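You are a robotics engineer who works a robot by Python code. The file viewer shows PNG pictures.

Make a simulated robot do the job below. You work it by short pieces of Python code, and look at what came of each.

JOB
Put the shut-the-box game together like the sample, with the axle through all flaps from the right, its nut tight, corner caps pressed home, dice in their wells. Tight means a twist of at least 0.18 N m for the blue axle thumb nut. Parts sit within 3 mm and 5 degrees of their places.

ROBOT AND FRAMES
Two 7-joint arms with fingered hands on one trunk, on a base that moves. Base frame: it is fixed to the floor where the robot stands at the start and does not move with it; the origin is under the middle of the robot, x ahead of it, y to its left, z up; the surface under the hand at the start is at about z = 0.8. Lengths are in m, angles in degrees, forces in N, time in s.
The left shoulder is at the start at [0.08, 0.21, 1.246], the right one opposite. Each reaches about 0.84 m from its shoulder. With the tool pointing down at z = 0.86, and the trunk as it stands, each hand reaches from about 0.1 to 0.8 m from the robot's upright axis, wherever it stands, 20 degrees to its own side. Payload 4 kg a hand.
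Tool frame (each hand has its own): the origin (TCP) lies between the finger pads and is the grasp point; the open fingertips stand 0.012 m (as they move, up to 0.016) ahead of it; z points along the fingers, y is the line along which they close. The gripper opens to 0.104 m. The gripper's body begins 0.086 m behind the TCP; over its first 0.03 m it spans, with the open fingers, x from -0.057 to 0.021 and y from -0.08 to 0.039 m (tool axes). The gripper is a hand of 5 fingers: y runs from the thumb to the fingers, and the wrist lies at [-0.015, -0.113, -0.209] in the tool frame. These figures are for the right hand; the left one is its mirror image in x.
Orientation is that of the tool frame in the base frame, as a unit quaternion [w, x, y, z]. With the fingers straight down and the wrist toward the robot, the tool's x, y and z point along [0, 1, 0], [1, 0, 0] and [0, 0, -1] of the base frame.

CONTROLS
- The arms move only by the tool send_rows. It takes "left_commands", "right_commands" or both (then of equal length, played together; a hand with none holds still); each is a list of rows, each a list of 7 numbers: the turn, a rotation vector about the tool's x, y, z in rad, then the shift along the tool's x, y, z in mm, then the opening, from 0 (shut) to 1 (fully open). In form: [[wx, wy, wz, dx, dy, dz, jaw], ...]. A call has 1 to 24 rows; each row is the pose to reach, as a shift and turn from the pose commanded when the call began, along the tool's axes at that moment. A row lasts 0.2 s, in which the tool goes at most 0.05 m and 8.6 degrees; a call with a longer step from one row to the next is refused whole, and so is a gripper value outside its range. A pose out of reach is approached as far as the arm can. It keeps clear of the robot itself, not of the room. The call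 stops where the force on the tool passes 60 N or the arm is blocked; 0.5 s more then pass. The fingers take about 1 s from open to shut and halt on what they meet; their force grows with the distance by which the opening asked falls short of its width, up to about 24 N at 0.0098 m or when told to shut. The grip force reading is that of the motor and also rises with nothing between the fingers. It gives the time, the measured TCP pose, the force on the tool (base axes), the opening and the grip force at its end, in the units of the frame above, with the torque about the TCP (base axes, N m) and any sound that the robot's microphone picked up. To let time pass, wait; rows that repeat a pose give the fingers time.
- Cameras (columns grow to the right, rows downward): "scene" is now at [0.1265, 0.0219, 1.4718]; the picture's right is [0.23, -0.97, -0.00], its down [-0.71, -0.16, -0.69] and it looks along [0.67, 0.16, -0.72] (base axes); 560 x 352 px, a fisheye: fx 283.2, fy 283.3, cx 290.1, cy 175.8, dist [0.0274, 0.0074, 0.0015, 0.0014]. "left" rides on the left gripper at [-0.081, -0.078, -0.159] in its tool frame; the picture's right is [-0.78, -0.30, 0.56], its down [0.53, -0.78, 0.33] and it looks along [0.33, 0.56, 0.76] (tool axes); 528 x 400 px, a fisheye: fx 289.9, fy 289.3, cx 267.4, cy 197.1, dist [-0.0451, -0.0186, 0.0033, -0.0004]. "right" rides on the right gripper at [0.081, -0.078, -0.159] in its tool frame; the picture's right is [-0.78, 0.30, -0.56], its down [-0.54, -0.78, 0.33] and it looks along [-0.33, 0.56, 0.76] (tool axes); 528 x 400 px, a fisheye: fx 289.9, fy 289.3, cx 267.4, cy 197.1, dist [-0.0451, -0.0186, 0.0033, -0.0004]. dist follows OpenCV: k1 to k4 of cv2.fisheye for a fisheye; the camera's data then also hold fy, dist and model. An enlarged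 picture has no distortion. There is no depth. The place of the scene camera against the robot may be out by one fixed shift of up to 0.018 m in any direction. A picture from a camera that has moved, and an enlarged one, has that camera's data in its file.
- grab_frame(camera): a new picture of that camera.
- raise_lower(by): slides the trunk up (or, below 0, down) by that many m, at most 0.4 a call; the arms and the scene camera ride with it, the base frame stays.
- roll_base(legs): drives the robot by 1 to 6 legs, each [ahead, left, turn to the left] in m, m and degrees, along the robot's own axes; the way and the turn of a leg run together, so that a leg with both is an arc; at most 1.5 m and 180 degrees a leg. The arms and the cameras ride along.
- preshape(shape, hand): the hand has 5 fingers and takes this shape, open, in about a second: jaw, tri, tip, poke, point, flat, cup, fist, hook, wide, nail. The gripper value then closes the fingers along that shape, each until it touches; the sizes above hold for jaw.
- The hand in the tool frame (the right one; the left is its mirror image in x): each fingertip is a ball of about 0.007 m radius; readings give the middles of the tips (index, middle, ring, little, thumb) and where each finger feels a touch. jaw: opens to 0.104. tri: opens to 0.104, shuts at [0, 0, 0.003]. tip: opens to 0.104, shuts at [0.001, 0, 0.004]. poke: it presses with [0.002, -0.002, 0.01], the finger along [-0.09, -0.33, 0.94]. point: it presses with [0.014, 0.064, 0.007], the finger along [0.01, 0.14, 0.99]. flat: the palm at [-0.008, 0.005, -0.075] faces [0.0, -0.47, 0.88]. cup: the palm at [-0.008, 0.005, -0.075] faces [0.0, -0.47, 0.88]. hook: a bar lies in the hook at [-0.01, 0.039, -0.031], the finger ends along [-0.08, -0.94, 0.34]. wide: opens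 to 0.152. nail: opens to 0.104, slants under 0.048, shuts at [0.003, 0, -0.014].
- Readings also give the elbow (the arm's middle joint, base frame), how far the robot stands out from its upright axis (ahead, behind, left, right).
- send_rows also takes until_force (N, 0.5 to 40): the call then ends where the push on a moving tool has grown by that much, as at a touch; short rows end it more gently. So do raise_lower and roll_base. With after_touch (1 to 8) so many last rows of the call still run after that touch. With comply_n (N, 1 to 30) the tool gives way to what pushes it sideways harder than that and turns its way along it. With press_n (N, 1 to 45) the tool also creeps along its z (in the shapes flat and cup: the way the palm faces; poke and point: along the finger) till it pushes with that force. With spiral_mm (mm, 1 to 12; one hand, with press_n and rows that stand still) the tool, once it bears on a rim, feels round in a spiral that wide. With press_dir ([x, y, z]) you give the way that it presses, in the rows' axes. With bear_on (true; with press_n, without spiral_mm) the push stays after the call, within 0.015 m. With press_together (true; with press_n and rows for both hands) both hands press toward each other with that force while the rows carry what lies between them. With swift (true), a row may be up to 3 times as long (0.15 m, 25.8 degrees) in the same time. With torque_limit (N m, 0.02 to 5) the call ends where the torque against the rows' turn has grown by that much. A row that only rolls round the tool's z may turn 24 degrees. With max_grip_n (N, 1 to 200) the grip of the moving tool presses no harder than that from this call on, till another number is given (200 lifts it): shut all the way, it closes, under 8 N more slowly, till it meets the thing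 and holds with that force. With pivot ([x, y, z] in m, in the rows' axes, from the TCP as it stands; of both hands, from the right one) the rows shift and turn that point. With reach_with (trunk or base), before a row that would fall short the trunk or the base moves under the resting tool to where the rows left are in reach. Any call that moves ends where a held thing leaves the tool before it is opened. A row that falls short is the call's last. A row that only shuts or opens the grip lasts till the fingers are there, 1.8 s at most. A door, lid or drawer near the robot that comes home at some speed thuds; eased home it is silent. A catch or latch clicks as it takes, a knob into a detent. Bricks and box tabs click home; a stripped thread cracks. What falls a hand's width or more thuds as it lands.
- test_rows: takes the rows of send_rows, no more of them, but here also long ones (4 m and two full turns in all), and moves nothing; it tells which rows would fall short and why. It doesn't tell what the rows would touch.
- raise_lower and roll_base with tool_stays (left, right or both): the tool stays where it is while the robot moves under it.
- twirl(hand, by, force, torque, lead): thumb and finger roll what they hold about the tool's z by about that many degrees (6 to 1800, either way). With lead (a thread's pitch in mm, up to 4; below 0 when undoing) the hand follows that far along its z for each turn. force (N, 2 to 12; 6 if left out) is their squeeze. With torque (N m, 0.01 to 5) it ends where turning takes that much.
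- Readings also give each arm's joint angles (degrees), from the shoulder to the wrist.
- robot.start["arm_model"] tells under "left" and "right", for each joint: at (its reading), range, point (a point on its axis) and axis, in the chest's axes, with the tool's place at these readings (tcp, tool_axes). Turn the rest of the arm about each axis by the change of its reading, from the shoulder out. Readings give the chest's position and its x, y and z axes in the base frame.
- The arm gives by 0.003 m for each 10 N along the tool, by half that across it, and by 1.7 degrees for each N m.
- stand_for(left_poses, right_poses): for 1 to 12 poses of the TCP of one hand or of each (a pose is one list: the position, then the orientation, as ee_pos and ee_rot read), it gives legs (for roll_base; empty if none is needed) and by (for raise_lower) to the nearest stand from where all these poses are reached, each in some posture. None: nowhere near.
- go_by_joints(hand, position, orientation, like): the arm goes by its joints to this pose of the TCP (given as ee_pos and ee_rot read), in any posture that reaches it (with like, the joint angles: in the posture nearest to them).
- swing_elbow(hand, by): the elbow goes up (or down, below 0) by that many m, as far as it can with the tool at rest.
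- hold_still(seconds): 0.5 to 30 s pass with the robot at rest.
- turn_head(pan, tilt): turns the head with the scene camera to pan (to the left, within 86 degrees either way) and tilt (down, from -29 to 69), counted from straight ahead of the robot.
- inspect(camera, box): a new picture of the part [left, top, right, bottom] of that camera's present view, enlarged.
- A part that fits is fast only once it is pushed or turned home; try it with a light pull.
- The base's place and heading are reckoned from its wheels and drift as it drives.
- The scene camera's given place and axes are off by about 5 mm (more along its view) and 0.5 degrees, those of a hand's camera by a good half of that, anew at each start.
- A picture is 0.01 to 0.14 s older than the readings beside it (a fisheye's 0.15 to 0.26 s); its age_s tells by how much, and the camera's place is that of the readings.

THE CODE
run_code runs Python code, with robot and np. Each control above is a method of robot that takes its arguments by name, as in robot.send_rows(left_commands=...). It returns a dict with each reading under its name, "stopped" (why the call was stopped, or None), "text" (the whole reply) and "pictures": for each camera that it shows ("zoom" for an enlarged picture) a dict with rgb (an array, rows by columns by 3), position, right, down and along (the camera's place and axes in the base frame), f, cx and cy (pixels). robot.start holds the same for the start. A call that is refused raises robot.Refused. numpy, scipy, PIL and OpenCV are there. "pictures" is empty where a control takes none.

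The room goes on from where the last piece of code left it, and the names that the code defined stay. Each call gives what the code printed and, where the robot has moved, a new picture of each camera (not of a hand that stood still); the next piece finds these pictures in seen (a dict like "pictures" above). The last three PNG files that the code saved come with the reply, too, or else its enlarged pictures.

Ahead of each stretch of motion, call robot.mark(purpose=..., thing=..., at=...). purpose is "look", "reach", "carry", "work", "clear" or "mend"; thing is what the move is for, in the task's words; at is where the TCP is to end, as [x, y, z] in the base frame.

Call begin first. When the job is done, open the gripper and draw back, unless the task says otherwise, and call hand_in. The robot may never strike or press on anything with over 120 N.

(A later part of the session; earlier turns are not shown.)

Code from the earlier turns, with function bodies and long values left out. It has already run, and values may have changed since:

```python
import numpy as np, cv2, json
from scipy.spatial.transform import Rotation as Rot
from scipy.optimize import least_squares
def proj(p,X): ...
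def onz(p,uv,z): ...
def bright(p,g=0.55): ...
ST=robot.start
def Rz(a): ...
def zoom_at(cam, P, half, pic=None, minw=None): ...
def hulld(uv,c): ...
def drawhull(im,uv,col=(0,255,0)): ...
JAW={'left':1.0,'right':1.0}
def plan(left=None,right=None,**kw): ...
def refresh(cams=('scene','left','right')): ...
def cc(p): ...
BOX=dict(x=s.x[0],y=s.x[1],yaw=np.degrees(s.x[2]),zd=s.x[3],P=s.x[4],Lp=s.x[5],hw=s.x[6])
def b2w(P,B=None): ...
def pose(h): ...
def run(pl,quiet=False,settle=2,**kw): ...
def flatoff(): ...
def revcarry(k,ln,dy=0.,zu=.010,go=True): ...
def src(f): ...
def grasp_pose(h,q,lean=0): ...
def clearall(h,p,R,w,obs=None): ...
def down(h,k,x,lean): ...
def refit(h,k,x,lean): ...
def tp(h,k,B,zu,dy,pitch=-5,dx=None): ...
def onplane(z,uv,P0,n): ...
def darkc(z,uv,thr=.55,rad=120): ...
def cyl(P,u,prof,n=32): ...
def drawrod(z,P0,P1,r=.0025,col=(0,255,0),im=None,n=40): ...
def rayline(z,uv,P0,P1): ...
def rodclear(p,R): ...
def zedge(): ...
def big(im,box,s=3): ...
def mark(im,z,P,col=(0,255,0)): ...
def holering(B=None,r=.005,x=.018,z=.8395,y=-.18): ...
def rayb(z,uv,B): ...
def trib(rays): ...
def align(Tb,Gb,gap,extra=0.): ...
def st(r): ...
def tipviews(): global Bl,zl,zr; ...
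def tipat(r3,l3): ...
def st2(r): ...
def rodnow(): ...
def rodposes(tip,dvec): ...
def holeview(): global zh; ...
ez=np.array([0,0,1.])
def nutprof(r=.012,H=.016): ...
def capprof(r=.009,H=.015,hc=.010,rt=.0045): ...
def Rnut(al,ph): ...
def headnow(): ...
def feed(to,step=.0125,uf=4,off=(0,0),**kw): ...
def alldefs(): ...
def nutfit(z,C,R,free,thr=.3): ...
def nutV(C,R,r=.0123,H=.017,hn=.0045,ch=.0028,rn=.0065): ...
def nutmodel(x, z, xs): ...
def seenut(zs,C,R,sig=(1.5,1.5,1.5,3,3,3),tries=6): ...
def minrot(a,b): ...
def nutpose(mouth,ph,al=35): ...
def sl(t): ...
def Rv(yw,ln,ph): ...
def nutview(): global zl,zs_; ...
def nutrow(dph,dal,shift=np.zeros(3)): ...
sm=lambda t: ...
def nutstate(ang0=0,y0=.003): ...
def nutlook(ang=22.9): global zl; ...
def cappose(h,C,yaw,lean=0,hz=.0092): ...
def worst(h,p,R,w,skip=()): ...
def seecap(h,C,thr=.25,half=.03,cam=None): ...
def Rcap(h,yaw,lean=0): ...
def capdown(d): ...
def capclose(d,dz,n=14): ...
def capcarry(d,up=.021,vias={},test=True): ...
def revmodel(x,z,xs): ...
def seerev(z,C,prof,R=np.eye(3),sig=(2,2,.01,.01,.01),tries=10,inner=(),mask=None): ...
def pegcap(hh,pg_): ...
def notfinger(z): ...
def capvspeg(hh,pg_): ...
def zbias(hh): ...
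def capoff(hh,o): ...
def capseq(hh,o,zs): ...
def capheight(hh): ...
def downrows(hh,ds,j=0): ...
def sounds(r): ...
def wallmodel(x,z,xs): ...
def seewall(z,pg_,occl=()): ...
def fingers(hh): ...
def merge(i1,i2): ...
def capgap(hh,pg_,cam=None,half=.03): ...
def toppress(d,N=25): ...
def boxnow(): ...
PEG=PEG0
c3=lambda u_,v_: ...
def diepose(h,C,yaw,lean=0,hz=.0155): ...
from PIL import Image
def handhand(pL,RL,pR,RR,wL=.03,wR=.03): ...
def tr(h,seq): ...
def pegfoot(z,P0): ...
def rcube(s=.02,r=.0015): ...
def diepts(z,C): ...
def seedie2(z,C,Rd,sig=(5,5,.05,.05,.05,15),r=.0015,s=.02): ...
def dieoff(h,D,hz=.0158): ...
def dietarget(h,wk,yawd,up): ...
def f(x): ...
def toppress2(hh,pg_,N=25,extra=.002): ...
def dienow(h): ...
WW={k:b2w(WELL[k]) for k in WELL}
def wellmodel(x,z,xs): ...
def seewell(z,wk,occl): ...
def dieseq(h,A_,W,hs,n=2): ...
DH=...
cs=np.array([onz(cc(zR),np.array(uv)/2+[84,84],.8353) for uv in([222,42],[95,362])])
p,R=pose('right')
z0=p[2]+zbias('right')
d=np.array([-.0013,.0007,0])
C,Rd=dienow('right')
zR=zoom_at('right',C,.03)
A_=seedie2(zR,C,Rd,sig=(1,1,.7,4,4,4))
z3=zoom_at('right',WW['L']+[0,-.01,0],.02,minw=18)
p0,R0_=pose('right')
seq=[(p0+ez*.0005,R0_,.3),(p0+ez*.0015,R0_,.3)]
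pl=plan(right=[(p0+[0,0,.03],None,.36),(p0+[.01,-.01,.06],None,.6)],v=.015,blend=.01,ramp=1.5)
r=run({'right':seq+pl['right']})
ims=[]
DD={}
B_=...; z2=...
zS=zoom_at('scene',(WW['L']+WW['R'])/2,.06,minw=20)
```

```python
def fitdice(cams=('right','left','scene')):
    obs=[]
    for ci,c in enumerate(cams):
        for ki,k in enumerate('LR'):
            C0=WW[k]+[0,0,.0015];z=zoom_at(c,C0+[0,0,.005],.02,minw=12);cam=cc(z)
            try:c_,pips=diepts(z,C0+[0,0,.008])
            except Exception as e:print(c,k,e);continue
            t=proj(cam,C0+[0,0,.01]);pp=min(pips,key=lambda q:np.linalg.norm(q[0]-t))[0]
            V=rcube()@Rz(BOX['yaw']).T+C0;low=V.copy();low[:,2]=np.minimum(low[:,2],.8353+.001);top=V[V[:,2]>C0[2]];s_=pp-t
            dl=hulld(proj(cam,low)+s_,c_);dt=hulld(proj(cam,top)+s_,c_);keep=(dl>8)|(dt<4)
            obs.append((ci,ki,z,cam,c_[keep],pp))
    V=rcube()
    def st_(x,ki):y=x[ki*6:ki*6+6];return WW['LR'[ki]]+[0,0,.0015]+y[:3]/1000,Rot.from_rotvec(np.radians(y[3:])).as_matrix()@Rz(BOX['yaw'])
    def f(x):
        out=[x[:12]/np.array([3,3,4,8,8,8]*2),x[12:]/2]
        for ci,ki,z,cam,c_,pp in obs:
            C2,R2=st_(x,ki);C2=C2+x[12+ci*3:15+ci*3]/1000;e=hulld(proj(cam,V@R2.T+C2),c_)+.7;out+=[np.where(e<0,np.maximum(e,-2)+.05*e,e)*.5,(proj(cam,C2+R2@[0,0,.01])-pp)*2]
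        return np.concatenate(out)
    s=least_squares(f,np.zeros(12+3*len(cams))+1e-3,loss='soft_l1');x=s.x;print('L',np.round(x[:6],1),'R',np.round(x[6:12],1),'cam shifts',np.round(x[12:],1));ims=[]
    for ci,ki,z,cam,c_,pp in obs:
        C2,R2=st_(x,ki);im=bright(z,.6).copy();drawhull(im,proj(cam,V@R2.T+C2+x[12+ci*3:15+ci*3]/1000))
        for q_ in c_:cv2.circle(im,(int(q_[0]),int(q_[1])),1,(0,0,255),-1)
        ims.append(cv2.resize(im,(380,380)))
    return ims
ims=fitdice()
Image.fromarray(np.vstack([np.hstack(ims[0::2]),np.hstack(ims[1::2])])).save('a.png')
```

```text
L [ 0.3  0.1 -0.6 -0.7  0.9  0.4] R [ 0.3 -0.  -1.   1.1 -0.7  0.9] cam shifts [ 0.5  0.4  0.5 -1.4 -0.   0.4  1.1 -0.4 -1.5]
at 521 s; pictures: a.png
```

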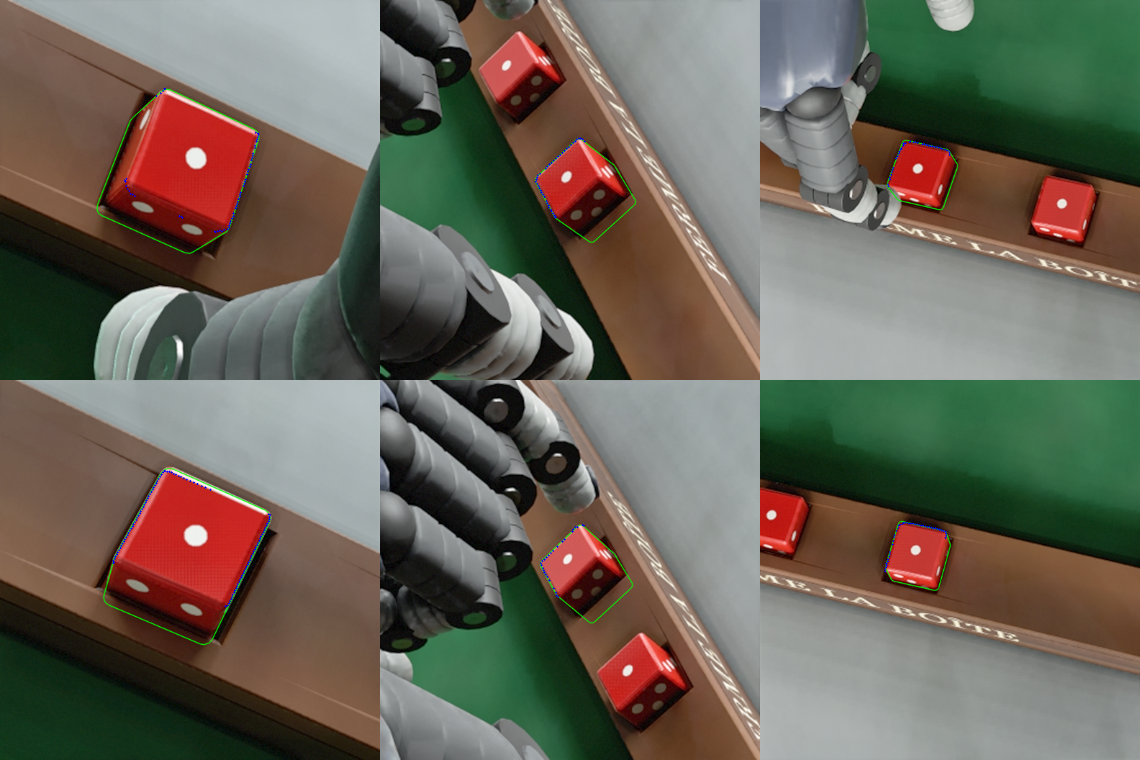

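```python
pl=plan(right=[(np.r_[.70,.15,.96],Rcap('right',150,8),.8),(np.r_[.72,-.10,.98],Rcap('right',80,4),1.),(np.r_[.71,-.17,.98],Rcap('right',65,4),1.)],v=.04,blend=.03,ramp=2)
t=tr('right',pl['right']);cl=[worst('right',p,R,j*.104)[0][0][0] for p,R,j in pl['right']];print(len(cl),t,cl)
if 'every row' in t and min(cl)>30:
    robot.mark(purpose='clear',thing='finished game',at=[.71,-.17,.98])
    r=run(pl);sounds(r);refresh()
    a=robot.inspect(camera='scene',box=[145,125,355,285])['pictures']['zoom'];b=robot.inspect(camera='scene',box=[265,25,450,165])['pictures']['zoom']
    Image.fromarray(cv2.resize(np.asarray(a['rgb']),None,fx=1.8,fy=1.8,interpolation=cv2.INTER_CUBIC)).save('a.png');Image.fromarray(cv2.resize(np.asarray(b['rgb']),None,fx=1.8,fy=1.8,interpolation=cv2.INTER_CUBIC)).save('b.png')
```

```text
17 every row is in reach [63, 67, 76, 88, 100, 104, 102, 103, 99, 96, 98, 104, 115, 132, 153, 173, 180]
right t 527.5 pos [ 0.7099 -0.1717  0.9784] err [-0.1 -1.7 -1.6] [ 0.2 -0.1  0.2] F [-0.9, -0.3, 0.3] w 0.0999 g 0.0 elbow [ 0.47 -0.36  0.99] q [ 106   45  -72  132   94 -104  -36]
tail: []
at 528 s; pictures: scene, right, a.png, b.png
```

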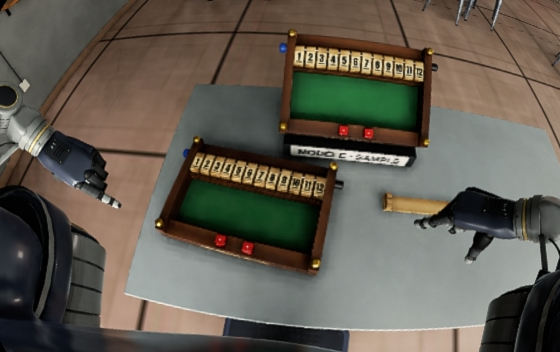

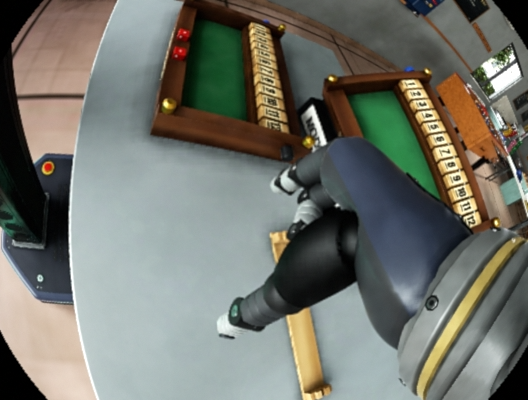

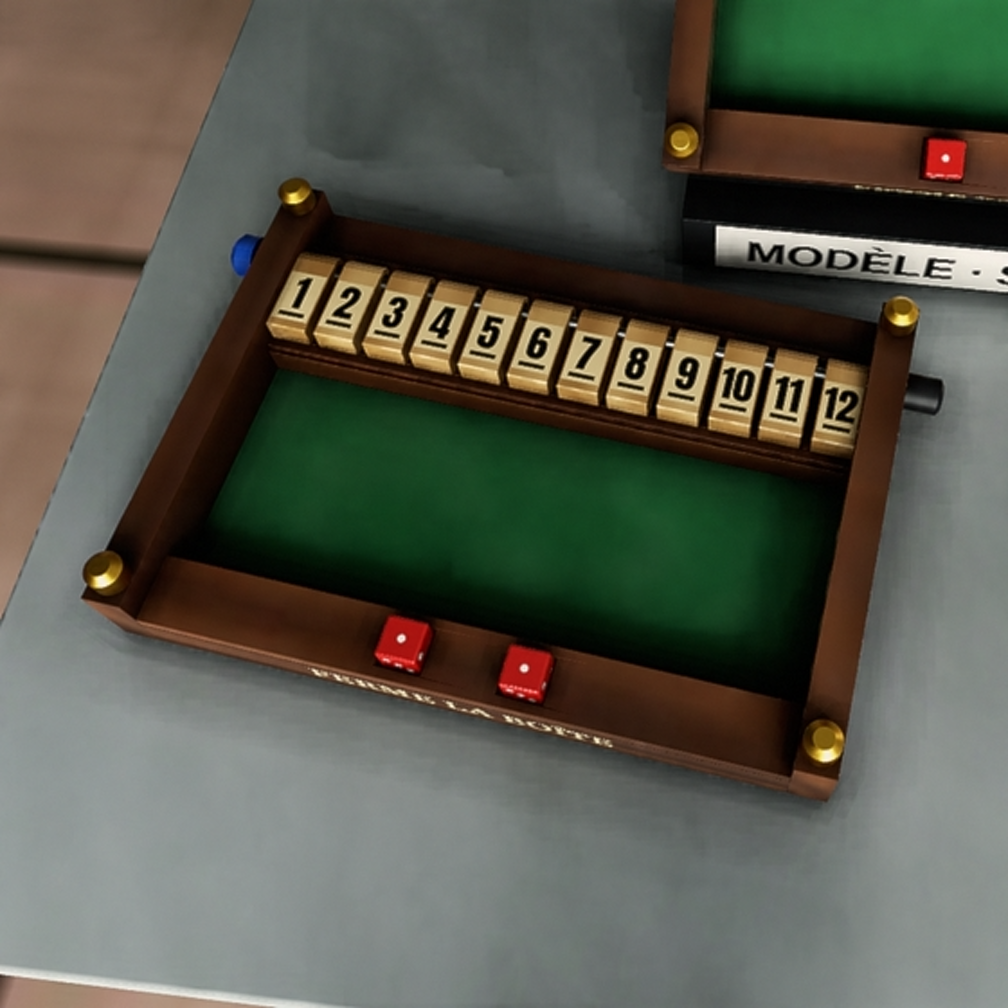

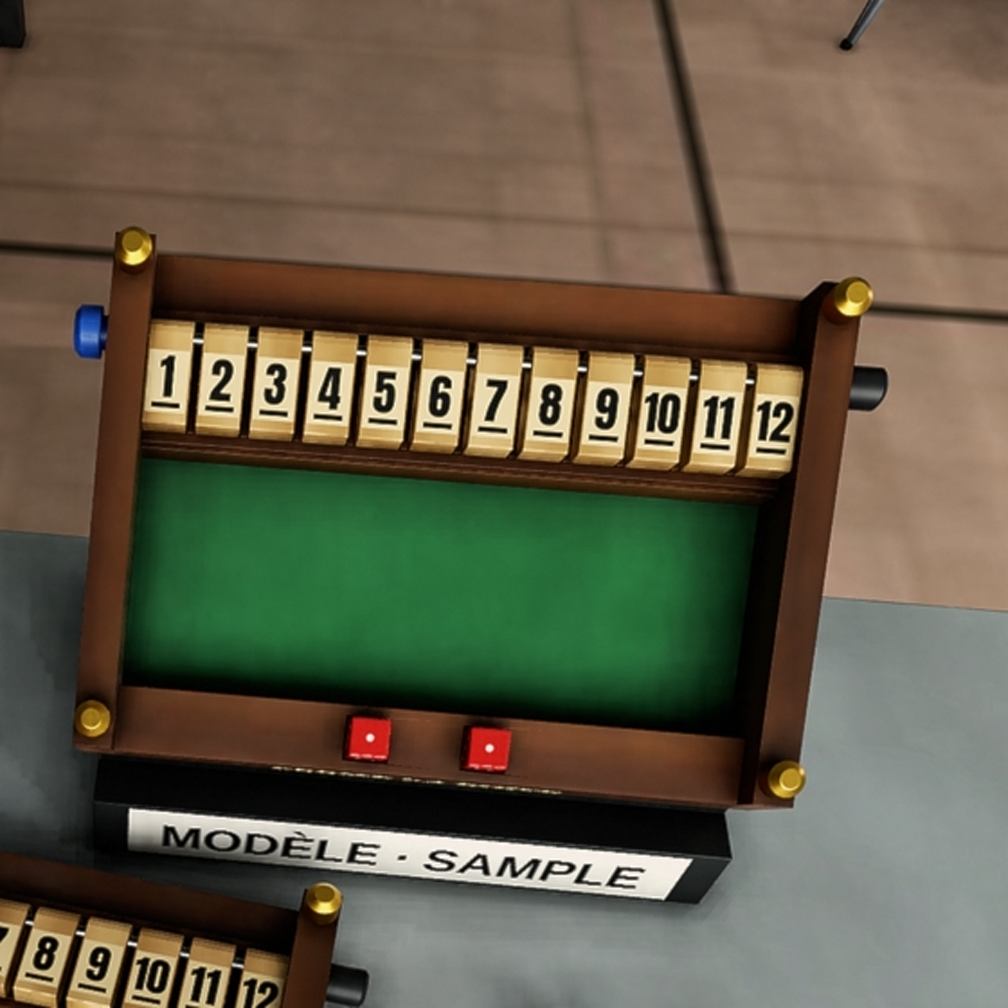

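```python
refresh();ims=[]
for c,P,hf in[('right',PEG['FR']+[0,0,.006],.02),('right',np.array([.866,.025,.848]),.035),('left',PEG['FL']+[0,0,.006],.02),('scene',np.array([.862,.385,.85]),.04),('right',np.array([.862,.385,.85]),.04),('right',b2w(np.array([0,0,.84])),.13)]:
    z=zoom_at(c,P,hf,minw=16);ims.append(cv2.resize(bright(z,.65),(440,440)))
Image.fromarray(np.vstack([np.hstack(ims[:3]),np.hstack(ims[3:])])).save('a.png')
print(ST['left_gripper_width'],ST['right_gripper_width'],ST['left_ee_pos'],ST['right_ee_pos'])
```

```text
0.0962 0.0999 [0.6384, 0.4619, 0.98] [0.7096, -0.1707, 0.9772]
at 530 s; pictures: a.png
```

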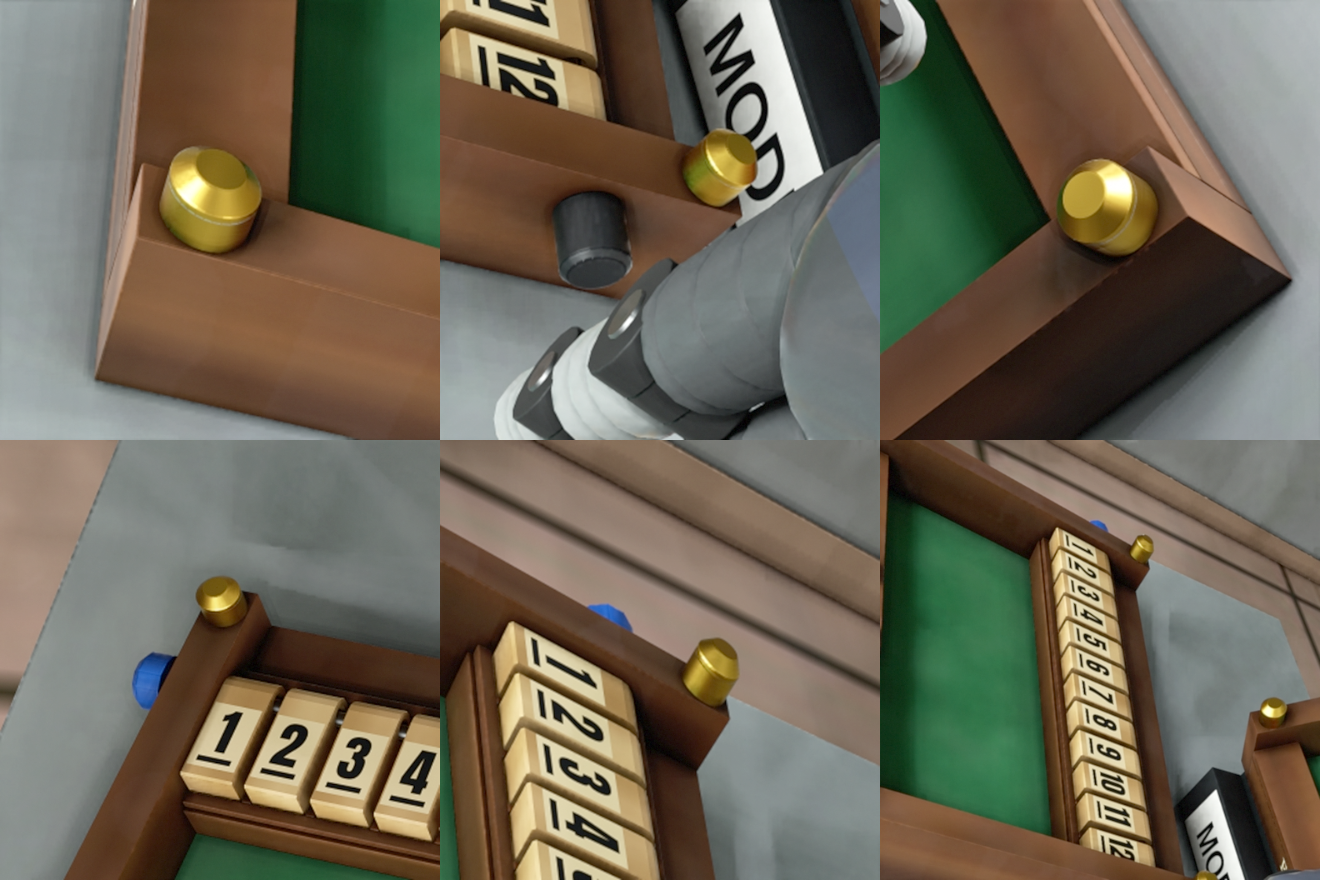

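Request:
hand_in()

```text
Handed in.
```

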